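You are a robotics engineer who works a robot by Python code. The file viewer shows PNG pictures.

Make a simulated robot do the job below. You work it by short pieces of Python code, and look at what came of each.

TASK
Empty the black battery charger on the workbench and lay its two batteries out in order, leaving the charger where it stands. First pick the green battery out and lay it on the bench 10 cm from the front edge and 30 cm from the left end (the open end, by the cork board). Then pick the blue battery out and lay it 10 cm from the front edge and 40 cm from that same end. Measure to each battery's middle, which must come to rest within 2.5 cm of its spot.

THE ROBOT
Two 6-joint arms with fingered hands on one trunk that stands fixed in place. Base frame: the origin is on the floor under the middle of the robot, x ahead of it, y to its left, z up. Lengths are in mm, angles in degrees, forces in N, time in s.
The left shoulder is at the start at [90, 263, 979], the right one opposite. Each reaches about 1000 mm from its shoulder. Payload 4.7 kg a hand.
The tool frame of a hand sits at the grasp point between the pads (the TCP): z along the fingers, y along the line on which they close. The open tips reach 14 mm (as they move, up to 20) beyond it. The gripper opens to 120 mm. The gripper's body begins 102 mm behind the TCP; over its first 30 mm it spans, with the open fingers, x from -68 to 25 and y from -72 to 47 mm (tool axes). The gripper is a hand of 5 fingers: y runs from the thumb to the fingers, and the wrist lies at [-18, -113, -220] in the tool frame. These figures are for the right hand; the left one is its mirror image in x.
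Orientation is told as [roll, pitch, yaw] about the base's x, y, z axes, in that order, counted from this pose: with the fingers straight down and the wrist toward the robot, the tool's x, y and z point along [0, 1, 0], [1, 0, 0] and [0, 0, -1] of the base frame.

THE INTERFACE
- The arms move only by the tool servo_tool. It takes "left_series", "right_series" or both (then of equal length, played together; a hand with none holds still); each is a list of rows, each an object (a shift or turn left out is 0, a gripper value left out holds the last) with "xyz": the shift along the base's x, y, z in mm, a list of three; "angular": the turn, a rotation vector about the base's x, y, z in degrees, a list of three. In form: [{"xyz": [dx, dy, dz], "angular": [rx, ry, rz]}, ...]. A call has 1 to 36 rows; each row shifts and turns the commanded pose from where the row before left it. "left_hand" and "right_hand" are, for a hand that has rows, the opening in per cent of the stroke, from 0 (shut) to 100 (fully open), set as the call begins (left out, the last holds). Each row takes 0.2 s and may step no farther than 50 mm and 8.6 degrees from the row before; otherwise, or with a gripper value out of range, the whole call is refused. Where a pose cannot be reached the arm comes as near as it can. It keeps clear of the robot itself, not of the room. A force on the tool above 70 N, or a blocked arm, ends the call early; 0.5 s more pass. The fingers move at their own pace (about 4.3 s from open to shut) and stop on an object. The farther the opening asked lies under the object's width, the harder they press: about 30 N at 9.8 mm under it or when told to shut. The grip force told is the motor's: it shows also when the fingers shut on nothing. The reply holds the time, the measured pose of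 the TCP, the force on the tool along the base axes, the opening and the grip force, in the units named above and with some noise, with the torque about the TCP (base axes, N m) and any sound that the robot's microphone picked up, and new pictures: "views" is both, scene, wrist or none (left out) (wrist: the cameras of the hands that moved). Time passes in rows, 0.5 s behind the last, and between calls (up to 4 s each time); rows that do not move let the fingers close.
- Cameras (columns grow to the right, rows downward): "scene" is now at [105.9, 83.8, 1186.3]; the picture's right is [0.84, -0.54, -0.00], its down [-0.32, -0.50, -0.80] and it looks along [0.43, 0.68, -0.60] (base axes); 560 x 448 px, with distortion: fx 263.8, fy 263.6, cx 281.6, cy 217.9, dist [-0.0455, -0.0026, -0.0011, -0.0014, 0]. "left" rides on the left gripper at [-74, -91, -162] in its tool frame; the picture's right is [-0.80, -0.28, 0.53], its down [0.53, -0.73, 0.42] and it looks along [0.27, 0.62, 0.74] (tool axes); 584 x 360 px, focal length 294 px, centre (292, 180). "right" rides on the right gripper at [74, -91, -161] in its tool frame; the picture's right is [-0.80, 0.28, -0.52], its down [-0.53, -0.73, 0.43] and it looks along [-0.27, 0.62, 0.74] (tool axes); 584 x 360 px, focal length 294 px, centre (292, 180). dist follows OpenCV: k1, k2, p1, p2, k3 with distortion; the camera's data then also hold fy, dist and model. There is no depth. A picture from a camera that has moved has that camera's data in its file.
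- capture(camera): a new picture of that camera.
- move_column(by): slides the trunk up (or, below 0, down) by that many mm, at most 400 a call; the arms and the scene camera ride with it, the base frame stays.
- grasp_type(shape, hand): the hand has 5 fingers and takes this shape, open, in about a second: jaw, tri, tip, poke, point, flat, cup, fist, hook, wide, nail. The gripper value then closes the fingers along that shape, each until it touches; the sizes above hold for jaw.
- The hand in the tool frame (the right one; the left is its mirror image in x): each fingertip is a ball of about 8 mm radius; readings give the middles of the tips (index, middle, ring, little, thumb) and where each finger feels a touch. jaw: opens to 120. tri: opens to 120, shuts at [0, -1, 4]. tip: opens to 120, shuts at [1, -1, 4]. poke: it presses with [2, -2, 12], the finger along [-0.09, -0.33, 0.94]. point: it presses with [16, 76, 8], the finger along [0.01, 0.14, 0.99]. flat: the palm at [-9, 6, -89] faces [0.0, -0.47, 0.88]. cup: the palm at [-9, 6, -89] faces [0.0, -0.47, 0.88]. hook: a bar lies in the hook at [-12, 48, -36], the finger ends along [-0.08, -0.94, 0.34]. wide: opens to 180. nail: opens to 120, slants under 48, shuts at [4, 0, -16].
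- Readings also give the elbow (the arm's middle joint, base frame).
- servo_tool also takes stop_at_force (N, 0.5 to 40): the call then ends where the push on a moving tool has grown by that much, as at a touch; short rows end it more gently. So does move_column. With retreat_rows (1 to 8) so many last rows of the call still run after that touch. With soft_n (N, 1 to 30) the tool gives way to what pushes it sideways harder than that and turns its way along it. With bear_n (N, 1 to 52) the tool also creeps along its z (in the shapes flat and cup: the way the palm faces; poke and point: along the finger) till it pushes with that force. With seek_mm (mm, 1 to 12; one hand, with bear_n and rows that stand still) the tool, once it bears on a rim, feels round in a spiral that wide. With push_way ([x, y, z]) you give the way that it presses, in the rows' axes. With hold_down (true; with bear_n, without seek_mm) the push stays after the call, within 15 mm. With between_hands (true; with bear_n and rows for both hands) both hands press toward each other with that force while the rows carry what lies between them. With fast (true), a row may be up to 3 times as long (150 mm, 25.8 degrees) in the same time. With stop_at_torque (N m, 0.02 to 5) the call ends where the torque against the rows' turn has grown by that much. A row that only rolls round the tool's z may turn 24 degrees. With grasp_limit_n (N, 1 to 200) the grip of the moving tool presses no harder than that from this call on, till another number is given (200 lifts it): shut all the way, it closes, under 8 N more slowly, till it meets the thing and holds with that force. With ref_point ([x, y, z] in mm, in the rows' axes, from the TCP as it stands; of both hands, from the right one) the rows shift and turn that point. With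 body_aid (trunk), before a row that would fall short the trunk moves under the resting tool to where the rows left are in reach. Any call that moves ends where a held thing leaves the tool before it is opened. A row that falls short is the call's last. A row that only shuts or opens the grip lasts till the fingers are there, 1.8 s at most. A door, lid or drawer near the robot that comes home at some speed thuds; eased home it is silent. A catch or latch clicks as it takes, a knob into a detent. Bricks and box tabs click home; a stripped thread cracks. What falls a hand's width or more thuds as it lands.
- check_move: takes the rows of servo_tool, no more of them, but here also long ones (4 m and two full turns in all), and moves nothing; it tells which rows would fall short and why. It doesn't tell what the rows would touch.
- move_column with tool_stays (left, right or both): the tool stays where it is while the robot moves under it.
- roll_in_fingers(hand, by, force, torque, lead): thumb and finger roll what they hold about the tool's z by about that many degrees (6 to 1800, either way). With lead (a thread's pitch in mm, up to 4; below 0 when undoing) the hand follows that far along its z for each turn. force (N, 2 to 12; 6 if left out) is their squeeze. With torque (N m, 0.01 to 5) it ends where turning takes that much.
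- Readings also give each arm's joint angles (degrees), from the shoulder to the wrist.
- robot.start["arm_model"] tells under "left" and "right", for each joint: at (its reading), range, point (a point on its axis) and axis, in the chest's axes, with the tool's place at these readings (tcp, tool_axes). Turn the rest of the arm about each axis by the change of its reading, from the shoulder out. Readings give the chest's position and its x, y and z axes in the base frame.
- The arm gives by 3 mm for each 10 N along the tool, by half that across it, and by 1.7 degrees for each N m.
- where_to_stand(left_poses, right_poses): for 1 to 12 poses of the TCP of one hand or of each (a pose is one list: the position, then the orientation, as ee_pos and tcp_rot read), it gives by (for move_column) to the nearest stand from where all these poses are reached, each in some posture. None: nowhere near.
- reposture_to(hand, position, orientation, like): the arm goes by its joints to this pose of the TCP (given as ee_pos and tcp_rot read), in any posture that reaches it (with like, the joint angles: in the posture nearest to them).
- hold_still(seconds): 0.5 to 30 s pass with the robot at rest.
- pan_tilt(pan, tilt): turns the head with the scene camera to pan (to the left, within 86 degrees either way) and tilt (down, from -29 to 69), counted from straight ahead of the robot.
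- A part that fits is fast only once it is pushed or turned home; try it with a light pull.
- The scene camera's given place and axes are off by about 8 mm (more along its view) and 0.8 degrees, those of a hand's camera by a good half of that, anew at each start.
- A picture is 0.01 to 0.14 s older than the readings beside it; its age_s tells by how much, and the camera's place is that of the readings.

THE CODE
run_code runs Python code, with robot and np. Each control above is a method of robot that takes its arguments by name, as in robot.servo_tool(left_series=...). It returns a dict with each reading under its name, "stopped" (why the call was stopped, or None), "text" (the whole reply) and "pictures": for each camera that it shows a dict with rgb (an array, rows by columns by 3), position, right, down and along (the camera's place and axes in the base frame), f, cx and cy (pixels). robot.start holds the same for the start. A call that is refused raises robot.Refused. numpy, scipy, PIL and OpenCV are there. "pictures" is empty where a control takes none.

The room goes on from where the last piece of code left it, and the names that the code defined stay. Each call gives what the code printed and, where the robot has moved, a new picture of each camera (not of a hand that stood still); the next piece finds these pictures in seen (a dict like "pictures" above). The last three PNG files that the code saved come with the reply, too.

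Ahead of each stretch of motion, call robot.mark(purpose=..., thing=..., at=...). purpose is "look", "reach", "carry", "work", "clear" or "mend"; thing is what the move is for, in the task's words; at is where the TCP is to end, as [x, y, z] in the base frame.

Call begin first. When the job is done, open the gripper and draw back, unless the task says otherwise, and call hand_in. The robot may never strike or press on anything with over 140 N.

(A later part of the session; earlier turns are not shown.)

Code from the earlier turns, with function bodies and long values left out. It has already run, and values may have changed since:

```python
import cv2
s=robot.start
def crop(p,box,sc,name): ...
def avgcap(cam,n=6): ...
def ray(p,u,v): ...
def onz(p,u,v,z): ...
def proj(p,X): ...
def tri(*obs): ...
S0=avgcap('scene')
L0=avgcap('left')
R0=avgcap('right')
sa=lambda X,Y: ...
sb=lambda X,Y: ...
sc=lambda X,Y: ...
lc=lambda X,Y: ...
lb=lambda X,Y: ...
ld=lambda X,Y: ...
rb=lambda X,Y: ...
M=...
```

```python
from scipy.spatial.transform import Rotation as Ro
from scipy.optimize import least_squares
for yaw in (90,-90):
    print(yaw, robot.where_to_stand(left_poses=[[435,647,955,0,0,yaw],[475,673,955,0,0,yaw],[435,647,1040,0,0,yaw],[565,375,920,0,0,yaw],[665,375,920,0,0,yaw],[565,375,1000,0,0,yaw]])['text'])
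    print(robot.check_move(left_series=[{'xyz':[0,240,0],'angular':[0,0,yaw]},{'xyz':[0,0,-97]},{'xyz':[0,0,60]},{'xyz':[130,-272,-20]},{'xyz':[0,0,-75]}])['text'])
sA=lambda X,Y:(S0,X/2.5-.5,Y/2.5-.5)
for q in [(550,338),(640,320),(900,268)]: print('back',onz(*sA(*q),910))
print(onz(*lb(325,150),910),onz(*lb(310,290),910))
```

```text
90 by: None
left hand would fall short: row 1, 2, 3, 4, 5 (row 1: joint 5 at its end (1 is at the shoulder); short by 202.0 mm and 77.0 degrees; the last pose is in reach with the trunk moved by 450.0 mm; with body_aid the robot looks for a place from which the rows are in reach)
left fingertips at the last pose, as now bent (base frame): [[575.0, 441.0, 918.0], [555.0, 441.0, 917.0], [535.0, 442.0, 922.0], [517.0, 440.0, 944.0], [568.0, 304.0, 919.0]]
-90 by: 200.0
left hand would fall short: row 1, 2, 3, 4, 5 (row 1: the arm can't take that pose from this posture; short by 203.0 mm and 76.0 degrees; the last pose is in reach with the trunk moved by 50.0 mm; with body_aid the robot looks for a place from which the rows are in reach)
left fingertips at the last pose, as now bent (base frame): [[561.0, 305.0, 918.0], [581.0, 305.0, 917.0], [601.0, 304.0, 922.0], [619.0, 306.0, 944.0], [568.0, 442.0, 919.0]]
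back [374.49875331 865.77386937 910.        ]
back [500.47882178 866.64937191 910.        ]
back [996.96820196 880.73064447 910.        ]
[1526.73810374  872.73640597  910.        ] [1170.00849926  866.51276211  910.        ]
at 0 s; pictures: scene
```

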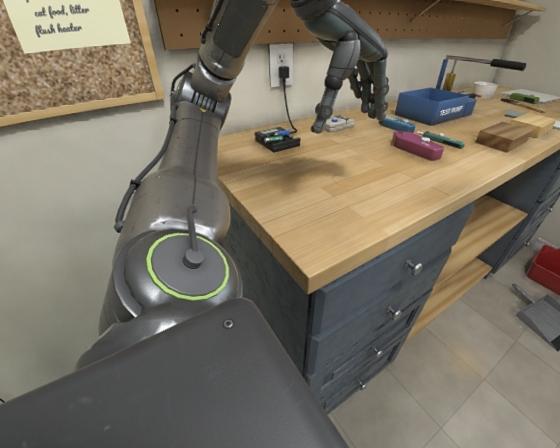

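```python
AM=s['arm_model']
CH0=np.array(s['chest position']);CA=np.array(s['chest axes']).T
Rb=np.array([[0,1,0],[1,0,0],[0,0,-1.]]).T
def Rt(rpy): return Ro.from_euler('xyz',rpy,degrees=True).as_matrix()@Rb
def fk(q,dz=0,h='left'):
    m=AM[h];R=np.eye(3);t=np.zeros(3);pts=[]
    for i in range(7):
        p=np.array(m['point'][i]);a=np.array(m['axis'][i]);pts.append(R@p+t)
        if np.linalg.norm(a)<.1: continue
        Ri=Ro.from_rotvec(a*np.radians(q[i]-m['at'][i])).as_matrix()
        t=t+R@(p-Ri@p);R=R@Ri
    W=lambda x:CA@x+CH0+[0,0,dz]
    return W(R@np.array(m['tcp'])+t),CA@R@np.array(m['tool_axes']).T,[W(x) for x in pts]
idx=[0,1,3,4,5,6]
def ik(P,R,q0,dz=0,h='left',bound=False):
    def f(x):
        q=np.zeros(7);q[idx]=x;p,r,_=fk(q,dz,h)
        return np.r_[p-P,200*Ro.from_matrix(r@R.T).as_rotvec()]
    r=least_squares(f,np.array(q0,float)[idx]);q=np.zeros(7);q[idx]=r.x
    return q,np.linalg.norm(r.fun)
q0=np.array(s['left_joint angles'])
np.set_printoptions(suppress=True,precision=1,linewidth=160)
print(fk(q0)[0])
for yaw in (-90,90):
  for dz in (0,100,200,300,400,480):
    q=q0.copy();P0=np.array(s['left_ee_pos'])
    print('yaw',yaw,'dz',dz)
    for a in np.linspace(0,1,11):
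        q,e=ik(P0+a*(np.array([435,647,1030])-P0),Rt([0,0,a*yaw]),q,a*dz)
    last=np.array([435,647,1030.])
    for P in ([435,647,1030],[435,647,955],[475,673,955],[565,375,920],[665,375,920]):
        for a in np.linspace(0,1,5): q,e=ik(last+a*(P-last),Rt([0,0,yaw]),q,dz)
        last=np.array(P,float);pts=fk(q,dz)[2]
        print('  ',P,q,round(e,1),'elb',pts[3],'wr',pts[5])
```

```text
[ 435.1  403.9 1055.6]
yaw -90 dz 0
   [435, 647, 1030] [  53.2   85.3    0.    64.1  119.5 -133.8  -68.2] 0.0 elb [ 234.3  663.4 1026.4] wr [ 452.8  760.5 1250.2]
   [435, 647, 955] [  34.9   89.3    0.    71.7  124.7 -120.9  -76.4] 0.0 elb [ 184.   680.3 1006.1] wr [ 452.8  760.5 1175.2]
   [475, 673, 955] [  49.5   80.2    0.    58.2  108.3 -131.9  -80.5] 0.0 elb [255.  658.  990.1] wr [ 492.8  786.5 1175.2]
   [565, 375, 920] [  54.7   53.9    0.    93.5  106.  -117.6  -37.2] 0.0 elb [385.8 558.9 888.2] wr [ 582.8  488.5 1140.2]
   [665, 375, 920] [  65.    44.9    0.    70.6   88.2 -123.6  -52.9] 0.0 elb [446.3 491.2 913.7] wr [ 682.8  488.5 1140.2]
yaw -90 dz 100
   [435, 647, 1030] [ -30.5  130.2    0.    69.6  171.5  -92.9 -118.7] 0.0 elb [ 170.8  604.  1307.7] wr [ 452.9  760.5 1250.2]
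   [435, 647, 955] [ -39.6  130.4    0.    74.   174.6  -84.1 -125.4] 0.0 elb [ 187.7  607.9 1292.4] wr [ 452.9  760.5 1175.2]
   [475, 673, 955] [ -56.9  139.7    0.    58.1  189.6  -92.1 -135.4] 0.0 elb [ 261.   578.7 1277.1] wr [ 492.8  786.5 1175.2]
   [565, 375, 920] [ -47.7  166.3    0.    90.9  213.4  -63.6 -132.2] 0.0 elb [ 345.8  408.5 1351.6] wr [ 582.8  488.5 1140.2]
   [665, 375, 920] [ -61.1  174.2    0.    64.2  220.6  -77.9 -126.5] 0.0 elb [ 410.   374.9 1281.5] wr [ 682.9  488.5 1140.2]
yaw -90 dz 200
   [435, 647, 1030] [  15.5   88.7    0.    78.6  124.7 -105.6  -86.8] 0.0 elb [ 142.9  689.6 1171.4] wr [ 452.9  760.5 1250.2]
   [435, 647, 955] [  10.5   83.8    0.    79.8  119.9 -101.3  -90.3] 0.0 elb [ 136.5  688.7 1129.5] wr [ 452.9  760.5 1175.2]
   [475, 673, 955] [  23.6   76.1    0.    67.3  108.6 -112.1  -92.6] 0.0 elb [ 196.4  671.6 1096.1] wr [ 492.9  786.5 1175.2]
   [565, 375, 920] [  34.3   46.6    0.    97.9   91.4 -109.3  -52.7] 0.0 elb [318.7 551.6 957. ] wr [ 582.8  488.5 1140.2]
   [665, 375, 920] [  46.5   39.3    0.    75.4   79.2 -113.2  -65.4] 0.0 elb [395.1 492.1 983.8] wr [ 682.8  488.5 1140.2]
yaw -90 dz 300
   [435, 647, 1030] [   9.5   81.6    0.    79.7  117.7 -100.5  -91.4] 0.0 elb [ 135.8  687.  1212.9] wr [ 452.9  760.5 1250.2]
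   [435, 647, 955] [  7.9  74.6   0.   77.8 110.5 -99.1 -95. ] 0.0 elb [ 136.5  676.6 1160.3] wr [ 452.9  760.5 1175.2]
   [475, 673, 955] [  19.1   69.3    0.    64.9  101.6 -107.5  -99.4] 0.0 elb [ 193.2  658.7 1141.2] wr [ 492.9  786.5 1175.2]
   [565, 375, 920] [  27.3   40.7    0.    94.2   82.1 -106.2  -62.9] 0.0 elb [ 288.4  527.7 1002.1] wr [ 582.8  488.5 1140.2]
   [665, 375, 920] [  40.5   35.2    0.    71.2   72.6 -107.7  -74.7] 0.0 elb [ 372.4  476.7 1036.4] wr [ 682.8  488.5 1140.2]
yaw -90 dz 400
   [435, 647, 1030] [  7.7  72.1   0.   76.7 107.9 -98.8 -96.5] 0.0 elb [ 137.7  671.4 1242.6] wr [ 452.9  760.5 1250.2]
   [435, 647, 955] [   7.9   64.8    0.    71.4  100.   -98.2 -101.9] 0.0 elb [ 144.5  651.1 1192.4] wr [ 452.9  760.5 1175.2]
   [475, 673, 955] [  18.2   61.4    0.    57.4   92.5 -104.2 -108.3] 0.0 elb [ 203.2  634.1 1188.4] wr [ 492.9  786.5 1175.2]
   [565, 375, 920] [  22.7   34.7    0.    86.5   73.2 -102.1  -74.7] 0.0 elb [ 265.3  496.8 1060.1] wr [ 582.8  488.5 1140.2]
   [665, 375, 920] [  37.1   30.9    0.    62.1   66.3 -101.   -85.7] 0.0 elb [ 359.   454.7 1104.1] wr [ 682.9  488.5 1140.2]
yaw -90 dz 480
   [435, 647, 1030] [ -97.3  154.5    0.    61.8  222.3  -73.9 -166. ] 0.0 elb [ 354.5  557.5 1487.7] wr [ 452.8  760.5 1250.2]
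   [435, 647, 955] [-111.2  161.     0.    49.7  233.   -77.5 -167.6] 0.0 elb [ 358.2  544.6 1402.7] wr [ 452.8  760.5 1175.2]
   [475, 673, 955] [-126.8  163.4    0.    16.7  240.4  -91.  -152.3] 0.0 elb [ 316.4  553.6 1323.4] wr [ 492.8  786.5 1175.2]
   [565, 375, 920] [ -96.9  185.4    0.    65.8  248.   -60.7 -160.6] 0.0 elb [ 458.3  367.5 1418. ] wr [ 582.8  488.5 1140.2]
   [665, 375, 920] [-113.6  187.9    0.    18.2  240.3  -74.8 -130.5] 0.0 elb [ 422.1  382.4 1307.8] wr [ 682.8  488.5 1140.2]
yaw 90 dz 0
   [435, 647, 1030] [  49.7   85.6    0.   106.8   55.1 -147.5   88.1] 0.0 elb [ 227.2  666.7 1018.9] wr [ 417.2  533.5 1250.2]
   [435, 647, 955] [  33.1   92.     0.   113.3   66.9 -133.1  102.7] 0.0 elb [ 169.9  682.  1019.9] wr [ 417.2  533.5 1175.2]
   [475, 673, 955] [  39.7   82.6    0.   104.8   50.  -137.4   88.5] 0.0 elb [222.  670.7 976.1] wr [ 457.2  559.5 1175.2]
   [565, 375, 920] [  62.7   25.     0.   111.3  -63.6 -162.    20.4] 0.0 elb [480.1 367.7 837.7] wr [ 547.2  261.5 1140.2]
   [665, 375, 920] [  67.    23.     0.    90.7  -37.7 -150.6   50.5] 0.0 elb [493.9 344.4 862.8] wr [ 647.2  261.5 1140.2]
yaw 90 dz 100
   [435, 647, 1030] [  28.1   93.3    0.   115.1   68.1 -128.7  105.8] 0.0 elb [ 157.   684.4 1120.3] wr [ 417.2  533.5 1250.2]
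   [435, 647, 955] [  17.    92.1    0.   119.1   65.4 -120.9  111.5] 0.0 elb [ 139.6  689.1 1097.4] wr [ 417.2  533.5 1175.2]
   [475, 673, 955] [  24.9   82.1    0.   110.4   52.1 -127.2   98.5] 0.0 elb [ 184.6  680.3 1039.5] wr [ 457.2  559.5 1175.2]
   [565, 375, 920] [  50.7   20.1    0.   115.4  -51.9 -157.    38. ] 0.0 elb [437.2 358.2 847.2] wr [ 547.2  261.5 1140.2]
   [665, 375, 920] [  56.5   19.4    0.    94.7  -34.4 -145.6   58.6] 0.0 elb [461.8 341.2 882.1] wr [ 647.2  261.5 1140.2]
yaw 90 dz 200
   [435, 647, 1030] [  14.6   90.     0.   120.    62.9 -120.1  112.2] 0.0 elb [ 138.2  690.1 1179.9] wr [ 417.2  533.5 1250.2]
   [435, 647, 955] [   9.2   81.1    0.   121.2   52.2 -119.8  111.3] 0.0 elb [ 135.2  686.5 1109. ] wr [ 417.2  533.5 1175.2]
   [475, 673, 955] [  15.5   74.8    0.   112.2   43.3 -121.6  100.2] 0.0 elb [ 167.9  673.8 1072.3] wr [ 457.2  559.5 1175.2]
   [565, 375, 920] [  39.2   14.8    0.   115.5  -43.5 -147.6   52.9] 0.0 elb [378.6 340.1 870.6] wr [ 547.2  261.5 1140.2]
   [665, 375, 920] [  47.    15.4    0.    94.8  -32.1 -137.6   66.5] 0.0 elb [420.2 331.5 914.7] wr [ 647.2  261.5 1140.2]
yaw 90 dz 300
   [435, 647, 1030] [-42.5 141.6   0.  118.   75.3 -52.1 143.3] 0.0 elb [ 241.4  555.8 1525.7] wr [ 417.2  533.5 1250.2]
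   [435, 647, 955] [-58.9 151.5   0.  115.1  66.6 -39.6 160.4] 0.0 elb [ 322.7  518.1 1488.5] wr [ 417.2  533.5 1175.2]
   [475, 673, 955] [-62.1 154.4   0.  105.4  76.6 -34.3 150.3] 0.0 elb [ 341.9  505.6 1477.1] wr [ 457.2  559.5 1175.2]
   [565, 375, 920] [-61.  203.7   0.  105.  132.6 -22.8 141.1] 0.0 elb [ 436.7  164.6 1433. ] wr [ 547.2  261.5 1140.2]
   [665, 375, 920] [-67.7 202.    0.   82.  148.5 -36.1 121. ] 0.0 elb [ 454.8  189.5 1395.4] wr [ 647.2  261.5 1140.2]
yaw 90 dz 400
   [435, 647, 1030] [   3.1   63.7    0.   117.9   30.4 -117.5  102.6] 0.0 elb [ 118.8  649.1 1180.1] wr [ 417.2  533.5 1250.2]
   [435, 647, 955] [   0.4   54.     0.   112.8   18.4 -112.2   96.9] 0.0 elb [ 104.7  612.2 1116.3] wr [ 417.2  533.5 1175.2]
   [475, 673, 955] [   5.7   53.1    0.   104.    16.9 -108.9   92.1] 0.0 elb [ 138.6  607.2 1115.9] wr [ 457.2  559.5 1175.2]
   [565, 375, 920] [  21.6    6.2    0.   103.7  -35.9 -121.6   73.8] 0.0 elb [262.1 300.9 983.7] wr [ 547.2  261.5 1140.2]
   [665, 375, 920] [  33.3    8.8    0.    83.   -29.8 -115.1   81.5] 0.0 elb [ 341.1  305.9 1032.2] wr [ 647.2  261.5 1140.2]
yaw 90 dz 480
   [435, 647, 1030] [   0.3   53.4    0.   112.4   17.7 -111.7   96.5] 0.0 elb [ 103.8  609.6 1192.5] wr [ 417.2  533.5 1250.2]
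   [435, 647, 955] [  -1.3   45.     0.   105.     8.2 -103.7   92.6] 0.0 elb [  93.   569.  1144.5] wr [ 417.2  533.5 1175.2]
   [475, 673, 955] [   4.1   45.3    0.    96.4    8.3 -100.2   89.5] 0.0 elb [ 130.7  569.3 1149.9] wr [ 457.2  559.5 1175.2]
   [565, 375, 920] [  17.6    4.4    0.    94.7  -34.4 -110.5   81.1] 0.0 elb [ 233.5  290.5 1050.5] wr [ 547.2  261.5 1140.2]
   [665, 375, 920] [  30.8    7.2    0.    73.3  -29.3 -104.5   87.8] 0.0 elb [ 324.1  297.  1099. ] wr [ 647.2  261.5 1140.2]
at 0 s; pictures: none, as the robot has not moved
```

```python
for h in ('left','right'):
    q=np.array(s[h+'_joint angles'])
    for dz in range(0,401,50):
        q,e=ik(np.array(s[h+'_ee_pos']),Rt([0,0,0]),q,dz,h);print(h,dz,q,round(e,1),fk(q,dz,h)[2][3])
def ony(p,u,v,y):
    o,d=ray(p,u,v); return o+d*(y-o[1])/d[1]
for q in [(415,125),(800,103),(1270,95),(1028,52),(1258,62),(710,180),(410,248),(1290,25)]: print(q,ony(*sA(*q),860))
```

```text
left 0 [  62.7   84.2    0.   126.    98.3 -113.6   56.1] 0.0 [ 252.6  653.  1049.2]
left 50 [ 50.4  91.6   0.  131.7  96.7 -99.9  55.9] 0.0 [ 195.9  671.7 1100.5]
left 100 [ 36.9  99.3   0.  136.4  93.  -84.9  56.6] 0.0 [ 143.9  677.8 1170.5]
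left 150 [ 24.4 104.1   0.  140.4  86.3 -73.1  59.4] 0.0 [ 117.8  675.9 1237.9]
left 200 [ 18.6  98.    0.  143.6  77.4 -74.7  61.9] 0.0 [ 129.1  685.3 1241.3]
left 250 [ 14.4  88.3   0.  145.6  68.6 -80.3  61.3] 0.0 [ 140.9  689.9 1217.4]
left 300 [  9.9  78.1   0.  146.3  59.9 -85.3  57.5] 0.0 [ 141.2  682.1 1187.8]
left 350 [  5.2  68.    0.  145.4  51.3 -88.4  51.1] 0.0 [ 128.2  661.7 1161.2]
left 400 [  0.5  58.5   0.  143.2  43.2 -88.9  43.2] 0.0 [ 105.2  630.9 1144.3]
right 0 [ 127.7    6.8    0.    27.4   14.6 -113.7   27.2] 0.0 [ 399.6  -99.3 1249. ]
right 50 [ 116.6    4.6    0.    47.7   12.9 -122.7   30.1] 0.0 [ 447.7 -104.6 1226.4]
right 100 [ 108.6    2.1    0.    59.9   10.3 -127.    31.1] 0.0 [ 471.2 -104.  1217.5]
right 150 [ 101.5   -0.6    0.    69.     6.8 -129.5   30.8] 0.0 [ 483.3 -100.6 1212.2]
right 200 [  94.9   -3.6    0.    76.3    2.3 -130.5   29.3] 0.0 [ 486.8  -95.  1208.7]
right 250 [  88.4   -6.8    0.    82.1   -2.9 -130.3   26.9] 0.0 [ 482.7  -87.9 1206.7]
right 300 [  81.8  -10.2    0.    86.8   -8.5 -128.9   23.8] 0.0 [ 471.5  -79.6 1206.6]
right 350 [  75.3  -13.7    0.    90.4  -14.  -126.2   20.5] 0.0 [ 453.9  -70.7 1209.2]
right 400 [  68.6  -17.1    0.    92.9  -19.2 -122.2   17.3] 0.0 [ 430.7  -61.6 1215.6]
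(415, 125) [ 266.4  860.  1143.8]
(800, 103) [ 742.2  860.  1149.3]
(1270, 95) [2131.7  860.  1173.7]
(1028, 52) [1189.4  860.  1215.4]
(1258, 62) [2009.1  860.  1233.7]
(710, 180) [ 605.8  860.  1069.2]
(410, 248) [ 235.6  860.  1034.1]
(1290, 25) [2110.6  860.  1309.8]
at 0 s; pictures: none, as the robot has not moved
```

```python
robot.mark(purpose='look',thing='shelf above the battery charger',at=list(s['left_ee_pos']))
r=robot.pan_tilt(pan=55,tilt=8)
S1=avgcap('scene');crop(S1,(0,0,560,448),2.5,'a.png');print(S1['position'])
```

```text
[ 113.8   87.5 1236.5]
at 1 s; pictures: scene, a.png
```

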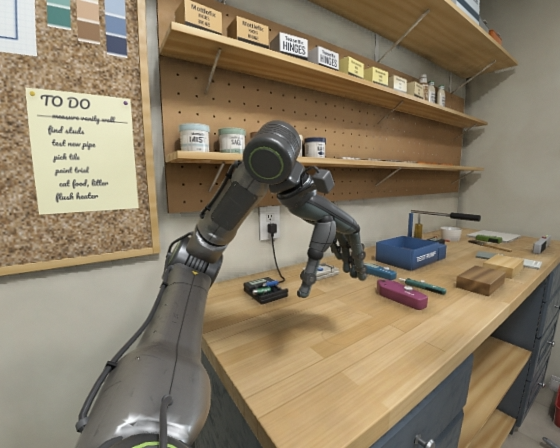

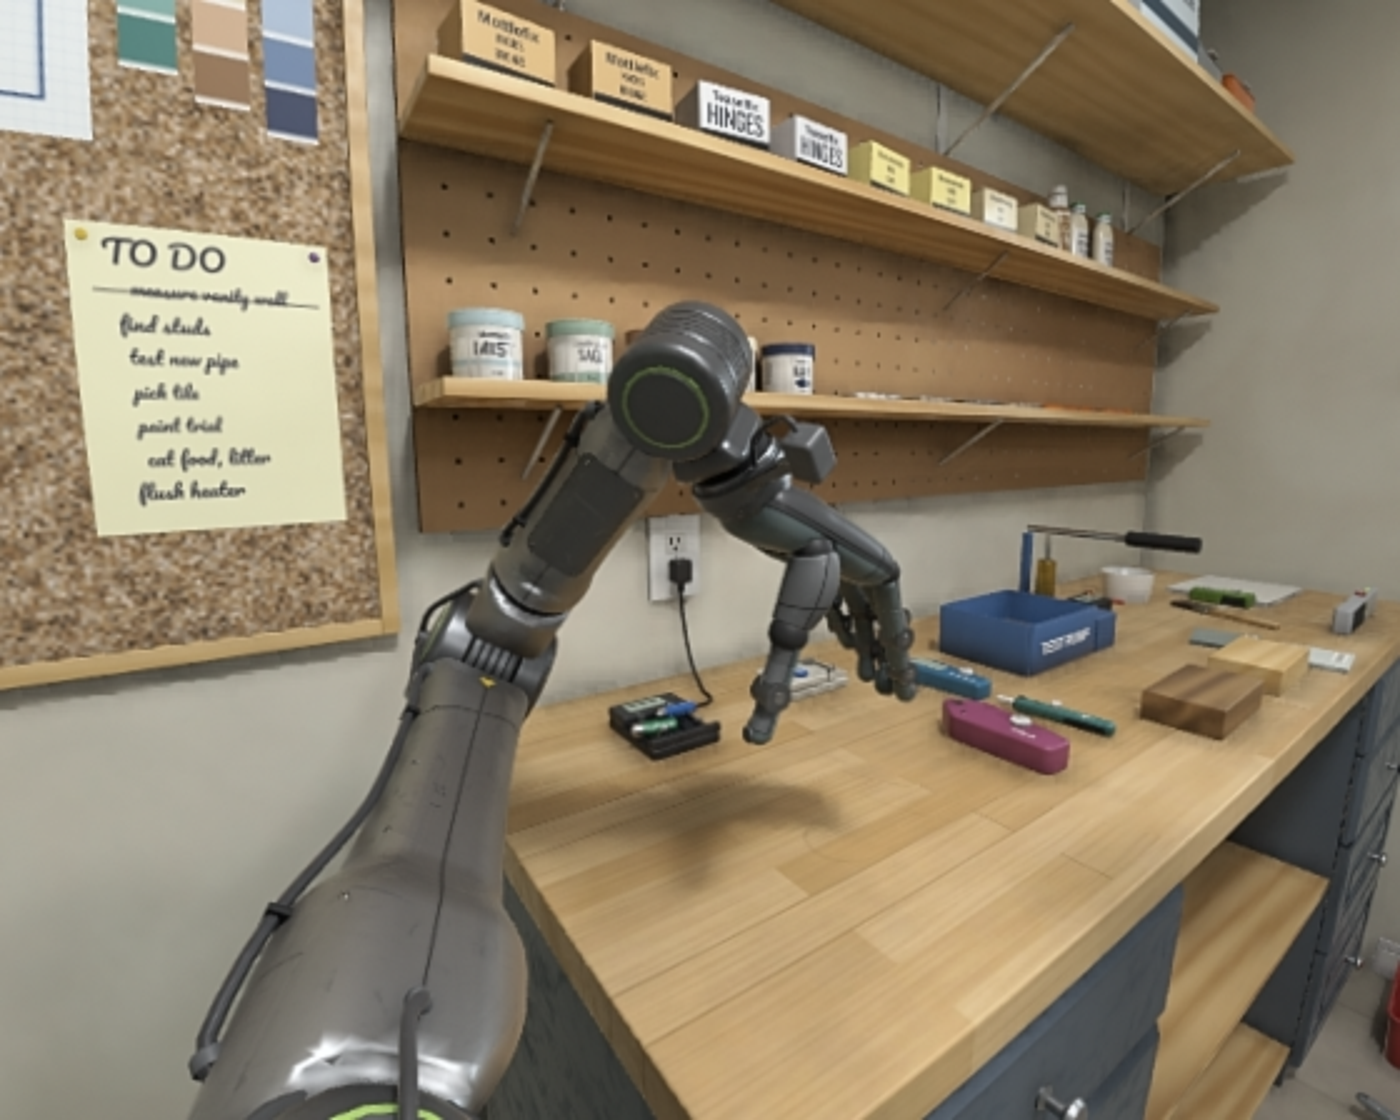

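```python
sB=lambda X,Y:(S1,X/2.5-.5,Y/2.5-.5)
def onx(p,u,v,x):
    o,d=ray(p,u,v); return o+d*(x-o[0])/d[0]
a=ony(*sB(415,407),860);print(a,onx(*sB(443,397),a[0]),ony(*sB(525,476),860))
crop(S1,(225,260,315,320),12,'b.png')
robot.mark(purpose='look',thing='free space overhead before raising the trunk',at=list(s['left_ee_pos']))
r=robot.pan_tilt(pan=15,tilt=-29)
S2=r['pictures']['scene'];print([proj(S2,[557,33,z]) for z in (1504,1700,1900,2050)])
qq=np.array([0.3,53.4,0,112.4,17.7,-111.7,96.5])
for yaw in (90,75,60):
    q=qq.copy()
    for P in ([435,647,1030],[435,647,990],[470,560,990],[520,460,980],[565,375,960],[565,375,920],[565,375,1000],[665,375,920],[665,375,1000]):
        q,e=ik(np.array(P,float),Rt([0,0,yaw]),q,490);print(yaw,P,q,fk(q,490)[2][3])
```

```text
[ 270.   860.  1284.6] [ 270.   735.5 1286.7] [ 390.2  860.  1206.9]
[array([339.1, 225.9]), array([329.5, 143.5]), array([322.3,  84.5]), array([318.1,  51.2])]
90 [435, 647, 1030] [   0.    52.2    0.   111.5   16.2 -110.8   95.9] [ 102.1  604.2 1195.3]
90 [435, 647, 990] [  -0.9   47.6    0.   107.7   11.1 -106.6   93.7] [  95.9  582.5 1168.9]
90 [470, 560, 990] [   5.9   34.     0.   110.9   -3.5 -116.4   86.7] [ 146.2  504.  1108.4]
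90 [520, 460, 980] [  13.4   17.2    0.   107.2  -22.7 -118.7   78.6] [ 205.2  387.4 1068.1]
90 [565, 375, 960] [  18.9    5.     0.    98.4  -34.9 -114.7   78.4] [ 242.5  293.9 1064.4]
90 [565, 375, 920] [  17.3    4.2    0.    93.4  -34.3 -109.1   82. ] [ 230.9  289.5 1059.5]
90 [565, 375, 1000] [  21.     6.     0.   102.7  -35.7 -120.3   74.8] [ 257.8  299.3 1071.5]
90 [665, 375, 920] [  30.6    7.     0.    71.9  -29.3 -103.1   88.6] [ 323.   295.9 1108.1]
90 [665, 375, 1000] [  32.9    8.6    0.    82.   -29.7 -113.8   82.2] [ 338.3  304.7 1120. ]
75 [435, 647, 1030] [ -4.8  55.9   0.  114.3  19.3 -99.5  87.5] [  72.3  621.  1216.5]
75 [435, 647, 990] [ -5.4  50.8   0.  110.5  14.  -95.9  84.7] [  66.6  598.1 1185.7]
75 [470, 560, 990] [   2.    36.5    0.   114.4    0.6 -107.3   77.5] [ 116.8  520.8 1115.4]
75 [520, 460, 980] [   9.9   18.6    0.   111.7  -18.5 -111.1   68. ] [ 178.8  399.4 1064.1]
75 [565, 375, 960] [  15.3    5.3    0.   103.6  -32.1 -107.1   65.8] [ 217.1  299.  1055.1]
75 [565, 375, 920] [  13.6    4.4    0.    98.6  -32.1 -101.2   69. ] [ 204.3  293.9 1050.5]
75 [565, 375, 1000] [  17.6    6.4    0.   107.9  -32.2 -113.1   62.7] [ 233.9  305.3 1061.8]
75 [665, 375, 920] [ 26.5   7.2   0.   78.8 -28.4 -96.3  74.8] [ 296.1  302.4 1091.7]
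75 [665, 375, 1000] [  29.2    8.9    0.    88.5  -27.7 -107.3   69.1] [ 314.9  312.  1104.4]
60 [435, 647, 1030] [ -9.7  60.5   0.  115.5  23.3 -86.4  79.2] [  45.5  638.7 1246.1]
60 [435, 647, 990] [ -9.8  54.6   0.  111.7  18.2 -83.6  75.7] [  40.4  615.3 1209.8]
60 [470, 560, 990] [ -1.9  40.3   0.  116.6   6.6 -97.1  68.9] [  88.5  543.3 1130.6]
60 [520, 460, 980] [   6.6   21.3    0.   115.   -11.4 -103.4   58.5] [ 153.3  420.5 1065.9]
60 [565, 375, 960] [  12.1    6.9    0.   107.8  -25.9 -100.2   54.2] [ 193.9  313.3 1049.1]
60 [565, 375, 920] [ 10.3   5.9   0.  102.9 -26.5 -93.9  56.7] [ 180.2  306.8 1044.7]
60 [565, 375, 1000] [  14.5    8.2    0.   112.2  -25.3 -106.7   52. ] [ 211.8  321.2 1055.7]
60 [665, 375, 920] [ 22.9   8.3   0.   84.3 -24.  -89.3  61.4] [ 272.1  314.7 1080.1]
60 [665, 375, 1000] [  25.9   10.3    0.    93.8  -22.4 -100.9   56.9] [ 293.5  326.3 1093.4]
at 3 s; pictures: scene, b.png
```

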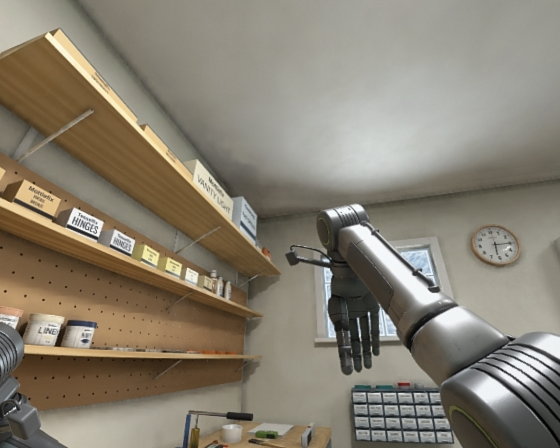

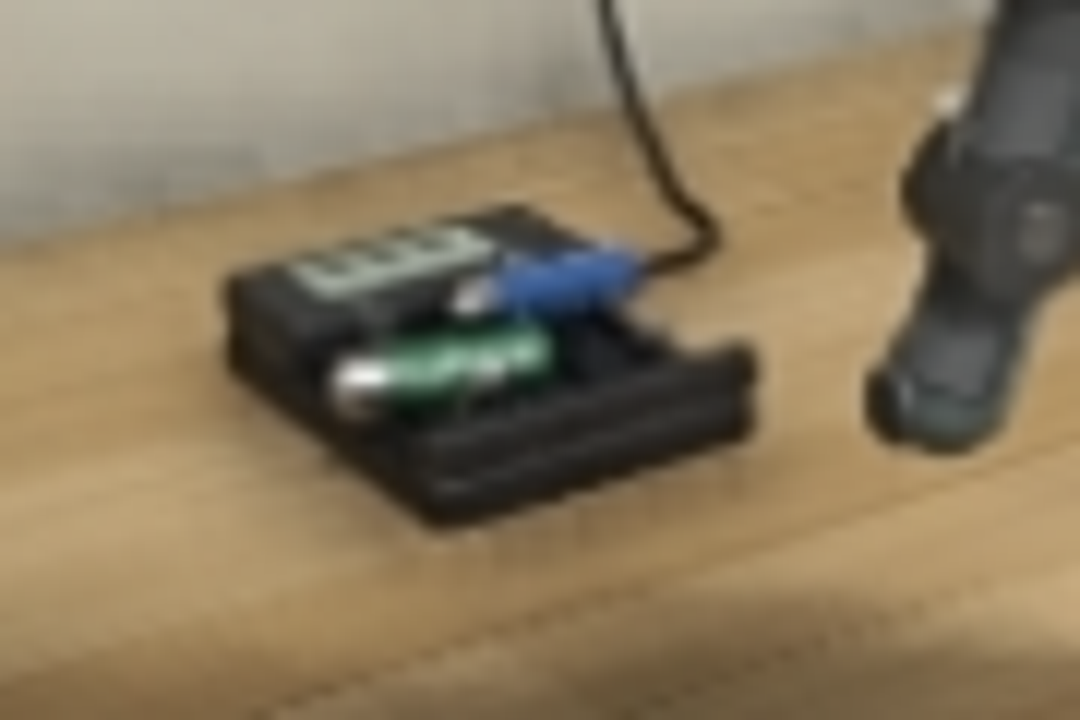

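```python
print('ceiling',onx(S2,300,213,2200), ony(S2,130,70,875))
q=q0.copy();P0=np.array(s['left_ee_pos']);P1=np.array([437,520,1045.])
for dz in (50,100,130): q,e=ik(P0,Rt([0,0,0]),q,dz)
for a in np.linspace(0,1,6):
    q,e=ik(P0+a*(P1-P0),Rt([0,0,40*a]),q,130);print(q,fk(q,130)[2][3])
for dz in range(130,491,40):
    q,e=ik(P1,Rt([0,0,40]),q,dz);print(dz,q,fk(q,dz)[2][3])
```

```text
ceiling [2200.   406.9 2478. ] [ 633.5  875.  2442.2]
[ 28.8 103.2   0.  138.9  89.4 -76.5  58. ] [ 123.   676.1 1215.8]
[ 23.3 110.    0.  138.2  87.7 -72.6  64.4] [  99.9  664.4 1255.5]
[ 22.6 110.    0.  137.5  85.5 -77.2  70.5] [ 100.1  664.5 1255.2]
[ 21.7 110.    0.  136.5  83.7 -81.5  76.2] [ 100.2  664.6 1254.7]
[ 20.5 110.    0.  135.1  82.1 -85.4  81.5] [ 100.4  664.8 1254.2]
[ 19.1 110.    0.  133.4  80.8 -89.   86.5] [ 100.6  665.  1253.5]
130 [ 19.1 110.    0.  133.4  80.8 -89.   86.5] [ 100.6  665.  1253.5]
170 [ 11.7 110.    0.  136.1  75.2 -84.5  90.6] [ 101.6  666.2 1289.5]
210 [  3.8 110.    0.  138.1  68.7 -79.4  94.7] [ 102.   667.6 1325.2]
250 [  0.8 102.8   0.  139.6  61.6 -82.1  94.8] [ 102.8  683.2 1312.2]
290 [  2.4  89.2   0.  140.2  54.3 -92.2  89.6] [ 108.5  693.5 1252.8]
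330 [  1.   79.5   0.  139.9  46.6 -96.8  84.6] [ 105.8  686.6 1219.6]
370 [ -1.1  70.8   0.  138.7  38.8 -98.7  79. ] [  96.6  670.4 1196.3]
410 [ -3.4  63.    0.  136.7  31.4 -98.5  73.2] [  82.9  647.8 1181.9]
450 [ -5.6  55.9   0.  133.9  24.6 -96.5  67.5] [  67.1  620.9 1176.3]
490 [ -7.6  49.5   0.  130.5  18.7 -93.1  62.5] [  51.1  592.  1179.1]
at 3 s; pictures: none, as the robot has not moved
```

```python
def brief(r):
    print('\n'.join(l for l in r['text'].split('\n') if not l.startswith('right_') and not l.startswith('chest axes')))
robot.mark(purpose='reach',thing='green battery',at=[437,520,1045])
r=robot.pan_tilt(pan=52,tilt=48)
r=robot.move_column(by=110,tool_stays='left');brief(r)
r=robot.grasp_type(shape='tip',hand='left');brief(r)
```

```text
time_s: 6.9
left_ee_pos: [440.7, 406.2, 1050.6]
left_tcp_rot: [-0.1, 0.1, 0.1]
left_ft_force: [-0.8, -0.5, 0.0]
left_wrist_torque: [0.03, -0.02, 0.01]
left_opening: 119.5
left_gripper_force: 0.1
left_shape: jaw
left_fingertips: [[-7.6, 67.8, 4.3], [12.7, 68.5, 5.2], [33.1, 68.7, 0.7], [50.7, 66.3, -21.8], [0.1, -68.9, 3.2]]
left_joint angles: [35.6, 99.9, 0.0, 137.7, 92.3, -83.6, 57.6]
left_elbow: [139.9, 677.6, 1183.7]
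trunk travel left (down, up): [-554.0, 386.0]
chest position: [3.4, 2.5, 1077.6]
head pan, tilt: [52.0, 48.0]
time_s: 7.8
left_ee_pos: [440.5, 406.2, 1052.1]
left_tcp_rot: [-0.1, 0.0, 0.2]
left_ft_force: [0.1, 0.1, 0.7]
left_wrist_torque: [0.02, 0.03, 0.01]
left_opening: 120.1
left_gripper_force: 0.0
left_shape: tip
left_fingertips: [[-1.4, 67.3, 3.4], [11.0, -3.9, -54.3], [29.9, -8.7, -63.3], [43.0, -9.6, -67.9], [0.1, -68.7, 1.4]]
left_joint angles: [35.7, 100.0, 0.0, 137.8, 92.3, -83.5, 57.7]
left_elbow: [141.9, 676.8, 1184.0]
trunk travel left (down, up): [-554.0, 386.0]
chest position: [3.2, 2.6, 1077.6]
head pan, tilt: [52.0, 48.0]
at 8 s; pictures: scene, right
```

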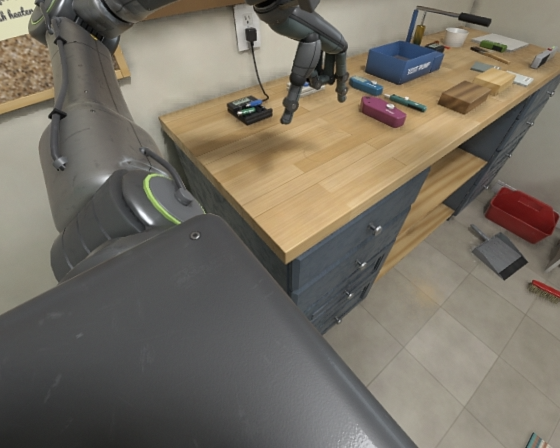

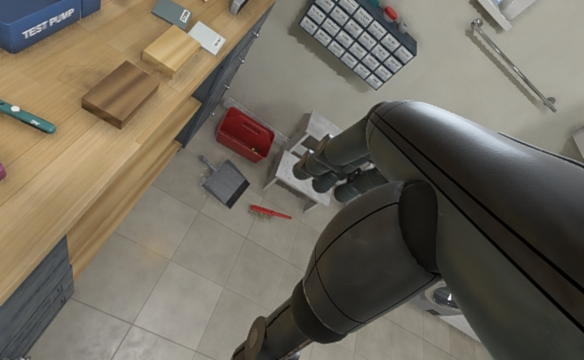

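```python
S3=avgcap('scene');L3=avgcap('left');R3=avgcap('right');st3=r
cur=r
def rows_for(way,step=30,astep=7,P0=None,rpy0=None,ease=True):
    P0=np.array(cur['left_ee_pos'] if P0 is None else P0,float);rpy0=np.array(cur['left_tcp_rot'] if rpy0 is None else rpy0,float)
    W=np.array([np.r_[P0,rpy0]]+[np.array(w,float) for w in way])
    seg=np.array([max(np.linalg.norm(b[:3]-a[:3])/step,np.linalg.norm(b[3:]-a[3:])/astep,1e-3) for a,b in zip(W[:-1],W[1:])])
    T=np.r_[0,np.cumsum(seg)]
    from scipy.interpolate import PchipInterpolator
    f=PchipInterpolator(T,W,axis=0)
    n=int(min(36,max(2,np.ceil(T[-1]*(1.35 if ease else 1)))))
    u=np.linspace(0,1,n+1)
    if ease: u=0.4*u+0.6*(3*u**2-2*u**3)
    Q=f(u*T[-1]);rows=[]
    for a,b in zip(Q[:-1],Q[1:]):
        rows.append({'xyz':[float(x) for x in b[:3]-a[:3]],'angular':[float(x) for x in Ro.from_matrix(Rt(b[3:])@Rt(a[3:]).T).as_rotvec(degrees=True)]})
    return rows
def go(way,step=30,astep=7,check=True,ease=True,**kw):
    global cur
    rows=rows_for(way,step,astep,ease=ease)
    if check:
        t=robot.check_move(left_series=rows)['text']
        if 'fall short' in t and 'would fall short' in t: print('NOT MOVED',t);return None
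    cur=robot.servo_tool(left_series=rows,**kw);brief(cur);return cur
r=go([[437,520,1045,0,0,40]],left_hand=24)
S4=avgcap('scene');L4=avgcap('left');st4=robot.capture(camera='left')
crop(L4,(0,0,584,360),2.5,'a.png');print(st4['text'])
```

```text
NOT MOVED left hand would fall short: row 3, 5, 6, 8 (row 3: the arm can't take that pose from this posture; short by 18.0 mm and 6.0 degrees; the last pose is in reach with the trunk moved by -100.0 mm; with body_aid the robot looks for a place from which the rows are in reach)
left fingertips at the last pose, as now bent (base frame): [[487.0, 561.0, 1043.0], [425.0, 525.0, 1101.0], [409.0, 536.0, 1110.0], [399.0, 545.0, 1115.0], [382.0, 475.0, 1045.0]]
taken
at 8 s; pictures: scene, a.png
```

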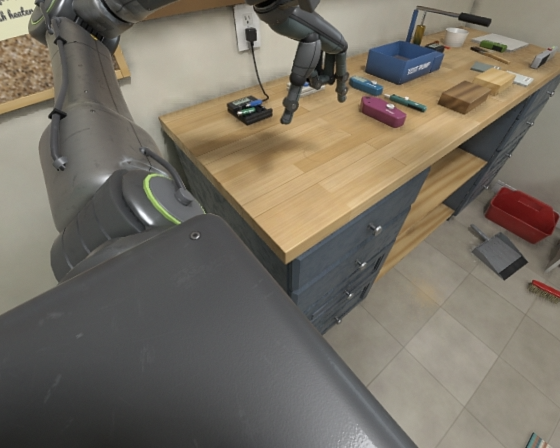

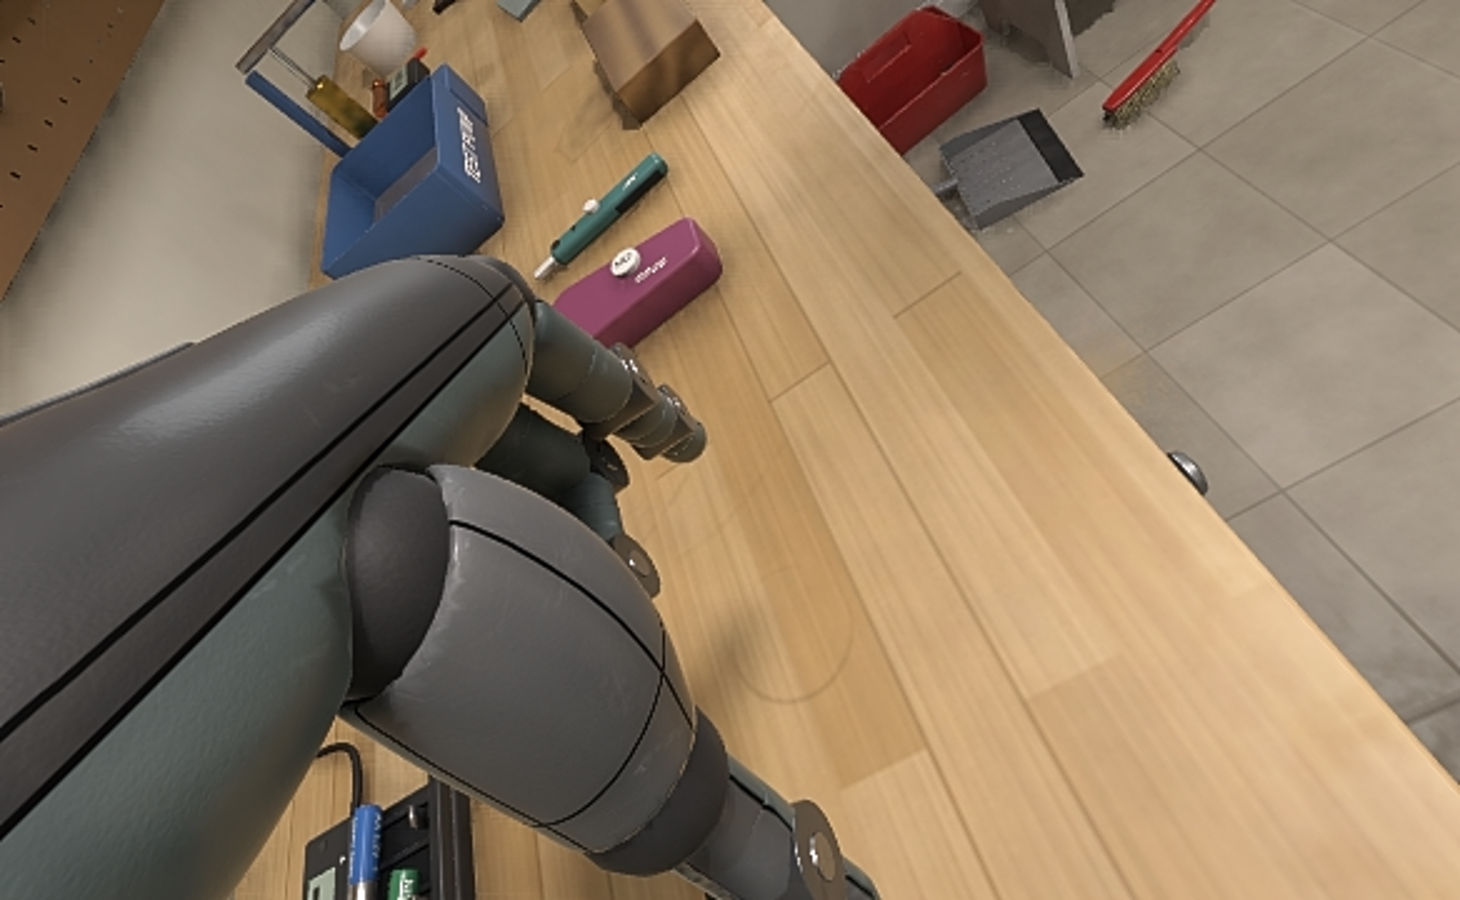

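```python
qc=np.array(cur['left_joint angles']);Pc=np.array(cur['left_ee_pos'])
print(fk(qc,110.8)[0],Pc)
off=Pc-fk(qc,110.8)[0]
def test(P1,y1):
    q=qc.copy();Q=[];E=[]
    for a in np.linspace(0,1,5):
        q,e=ik(Pc+a*(np.array(P1)-Pc)-off,Rt([0,0,y1*a]),q,110.8);Q.append(q);E.append(e)
    for dz in range(130,491,20):
        q,e=ik(np.array(P1)-off,Rt([0,0,y1]),q,dz);Q.append(q);E.append(e)
    Q=np.array(Q);print(P1,y1,'err',round(max(E),2),'q2max',Q[:,1].max().round(1),'q4max',Q[:,3].max().round(1),'q5min',Q[:,5].min().round(1))
test(list(Pc),0)
for P1,y1 in [([445,480,1045],40),([450,480,1045],40),([445,500,1040],50),([450,520,1035],60),([440,520,1030],65),([455,500,1040],45),([450,500,1035],55),([445,540,1030],70)]: test(P1,y1)
```

```text
[ 435.6  403.5 1056.2] [ 440.5  406.2 1052.1]
[np.float64(440.5), np.float64(406.2), np.float64(1052.1)] 0 err 0.0 q2max 103.1 q4max 146.9 q5min -89.9
[445, 480, 1045] 40 err 0.0 q2max 99.7 q4max 144.6 q5min -119.2
[450, 480, 1045] 40 err 0.0 q2max 99.7 q4max 143.8 q5min -121.0
[445, 500, 1040] 50 err 0.0 q2max 99.7 q4max 142.5 q5min -126.7
[450, 520, 1035] 60 err 0.0 q2max 99.7 q4max 139.0 q5min -135.0
[440, 520, 1030] 65 err 0.0 q2max 99.7 q4max 139.9 q5min -139.4
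[455, 500, 1040] 45 err 0.0 q2max 99.7 q4max 141.2 q5min -121.0
[450, 500, 1035] 55 err 0.0 q2max 99.7 q4max 141.4 q5min -135.8
[445, 540, 1030] 70 err 0.0 q2max 99.7 q4max 138.2 q5min -139.8
at 8 s; pictures: none, as the robot has not moved
```

```python
for P1,y1 in [([450,480,1045],25),([450,490,1045],30),([450,500,1045],35),([455,490,1045],25),([455,500,1045],30),([455,520,1045],35),([455,520,1045],40),([460,540,1045],40),([445,500,1045],40)]: test(P1,y1)
```

```text
[450, 480, 1045] 25 err 4.25 q2max 169.8 q4max 140.8 q5min -83.9
[450, 490, 1045] 30 err 2.97 q2max 170.0 q4max 140.2 q5min -85.2
[450, 500, 1045] 35 err 1.44 q2max 110.0 q4max 141.5 q5min -101.1
[455, 490, 1045] 25 err 6.19 q2max 168.3 q4max 139.2 q5min -83.9
[455, 500, 1045] 30 err 4.85 q2max 168.4 q4max 138.5 q5min -84.7
[455, 520, 1045] 35 err 7.28 q2max 110.0 q4max 138.4 q5min -95.1
[455, 520, 1045] 40 err 1.84 q2max 168.8 q4max 137.6 q5min -89.1
[460, 540, 1045] 40 err 6.69 q2max 110.0 q4max 137.6 q5min -95.8
[445, 500, 1045] 40 err 0.0 q2max 105.9 q4max 142.5 q5min -107.2
at 8 s; pictures: none, as the robot has not moved
```

```python
import itertools,time
def test2(P1,y1):
    q=qc.copy();Q=[];E=[]
    for a in (.33,.66,1):
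        q,e=ik(Pc+a*(np.array(P1)-Pc)-off,Rt([0,0,y1*a]),q,110.8);Q.append(q);E.append(e)
    for dz in (140,170,200,240,280,320):
        q,e=ik(np.array(P1)-off,Rt([0,0,y1]),q,dz);Q.append(q);E.append(e)
        if e>.1: return None
    Q=np.array(Q);a,b,c=Q[:,1].max(),Q[:,3].max(),Q[:,5].min()
    return max((a-95)/15,(b-140)/4,(-c-100)/15),P1,y1,round(a,1),round(b,1),round(c,1)
res=[];t0=time.time()
for y1 in (0,20,35):
  for wx in (335,345,355,365,380):
    for wy in (400,420,440,460):
        w=Rt([0,0,y1])@np.array([18,-113,-220.]);P1=[round(wx-w[0]),round(wy-w[1]),1035]
        x=test2(P1,y1)
        if x: res.append(x)
res.sort(key=lambda x:x[0])
for x in res[:14]: print(x)
print(time.time()-t0)
```

```text
(np.float64(-0.14423042397939317), [493, 422, 1035], 0, np.float64(92.8), np.float64(137.9), np.float64(-97.8))
(np.float64(0.03557414891924774), [478, 422, 1035], 0, np.float64(95.5), np.float64(140.1), np.float64(-92.2))
(np.float64(0.11522404395830392), [493, 442, 1035], 0, np.float64(96.7), np.float64(135.9), np.float64(-89.1))
(np.float64(0.16859471665039885), [477, 462, 1035], 20, np.float64(96.6), np.float64(140.1), np.float64(-102.5))
(np.float64(0.1921088652960653), [492, 482, 1035], 20, np.float64(97.9), np.float64(135.9), np.float64(-98.9))
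(np.float64(0.36759274502880146), [468, 422, 1035], 0, np.float64(97.7), np.float64(141.5), np.float64(-87.1))
(np.float64(0.3699221005705927), [493, 402, 1035], 0, np.float64(89.4), np.float64(139.8), np.float64(-105.5))
(np.float64(0.37052292149837174), [478, 442, 1035], 0, np.float64(100.6), np.float64(137.9), np.float64(-81.2))
(np.float64(0.37346677965508235), [467, 462, 1035], 20, np.float64(99.0), np.float64(141.5), np.float64(-97.4))
(np.float64(0.4520609796987562), [458, 490, 1035], 35, np.float64(100.9), np.float64(141.5), np.float64(-106.8))
(np.float64(0.48383367652793274), [477, 482, 1035], 20, np.float64(102.3), np.float64(137.9), np.float64(-91.1))
(np.float64(0.5064626801763907), [478, 402, 1035], 0, np.float64(91.7), np.float64(142.0), np.float64(-101.7))
(np.float64(0.5225460475700449), [483, 510, 1035], 35, np.float64(99.6), np.float64(135.8), np.float64(-107.8))
(np.float64(0.5347575847113366), [492, 462, 1035], 20, np.float64(93.7), np.float64(137.9), np.float64(-108.0))
4.561487674713135
at 8 s; pictures: none, as the robot has not moved
```

```python
print(test2([477,468,1035],22))
robot.mark(purpose='reach',thing='green battery',at=[477,468,1035])
r=go([[477,468,1035,0,0,22]],left_hand=24)
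if r:
    S4=avgcap('scene');L4=avgcap('left');st4=r
    cur=robot.move_column(by=378,tool_stays='left');brief(cur)
    S5=avgcap('scene');L5=avgcap('left');R5=avgcap('right');st5=cur
    crop(L5,(0,0,584,360),2.5,'a.png');crop(S5,(0,0,560,448),2.5,'b.png')
```

```text
(np.float64(0.19295080348305285), [477, 468, 1035], 22, np.float64(97.1), np.float64(139.8), np.float64(-102.9))
time_s: 9.6
left_ee_pos: [474.5, 467.6, 1033.8]
left_tcp_rot: [0.1, 0.2, 21.9]
left_ft_force: [0.4, -0.4, -0.7]
left_wrist_torque: [-0.01, -0.03, 0.02]
left_opening: 31.2
left_gripper_force: 5.4
left_shape: tip
left_fingertips: [[0.2, 24.4, 4.3], [11.0, -5.1, -56.3], [30.0, -8.3, -66.4], [43.3, -9.6, -73.3], [-0.3, -24.8, 4.0]]
left_joint angles: [36.3, 89.8, 0.0, 133.0, 79.5, -102.7, 69.6]
left_elbow: [184.6, 680.2, 1120.1]
left joints allow a turn about the tool's z of: [10.0, 0.0]
trunk travel left (down, up): [-554.0, 386.0]
chest position: [3.4, 2.6, 1077.6]
head pan, tilt: [52.0, 48.0]
time_s: 16.8
left_ee_pos: [475.8, 467.6, 1035.3]
left_tcp_rot: [0.1, 0.1, 21.7]
left_ft_force: [0.1, 0.6, -0.4]
left_wrist_torque: [-0.04, 0.0, 0.01]
left_opening: 29.7
left_gripper_force: 0.0
left_shape: tip
left_fingertips: [[0.2, 22.2, 5.4], [10.2, -4.2, -55.8], [30.0, -8.3, -66.4], [44.2, -9.3, -74.1], [0.0, -23.8, 2.7]]
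left_joint angles: [-3.5, 42.9, 0.0, 129.4, 21.2, -88.7, 43.2]
left_elbow: [77.0, 556.0, 1139.6]
trunk travel left (down, up): [-932.0, 8.0]
chest position: [5.2, 3.2, 1454.4]
head pan, tilt: [52.0, 48.0]
at 17 s; pictures: scene, right, left, a.png, b.png
```

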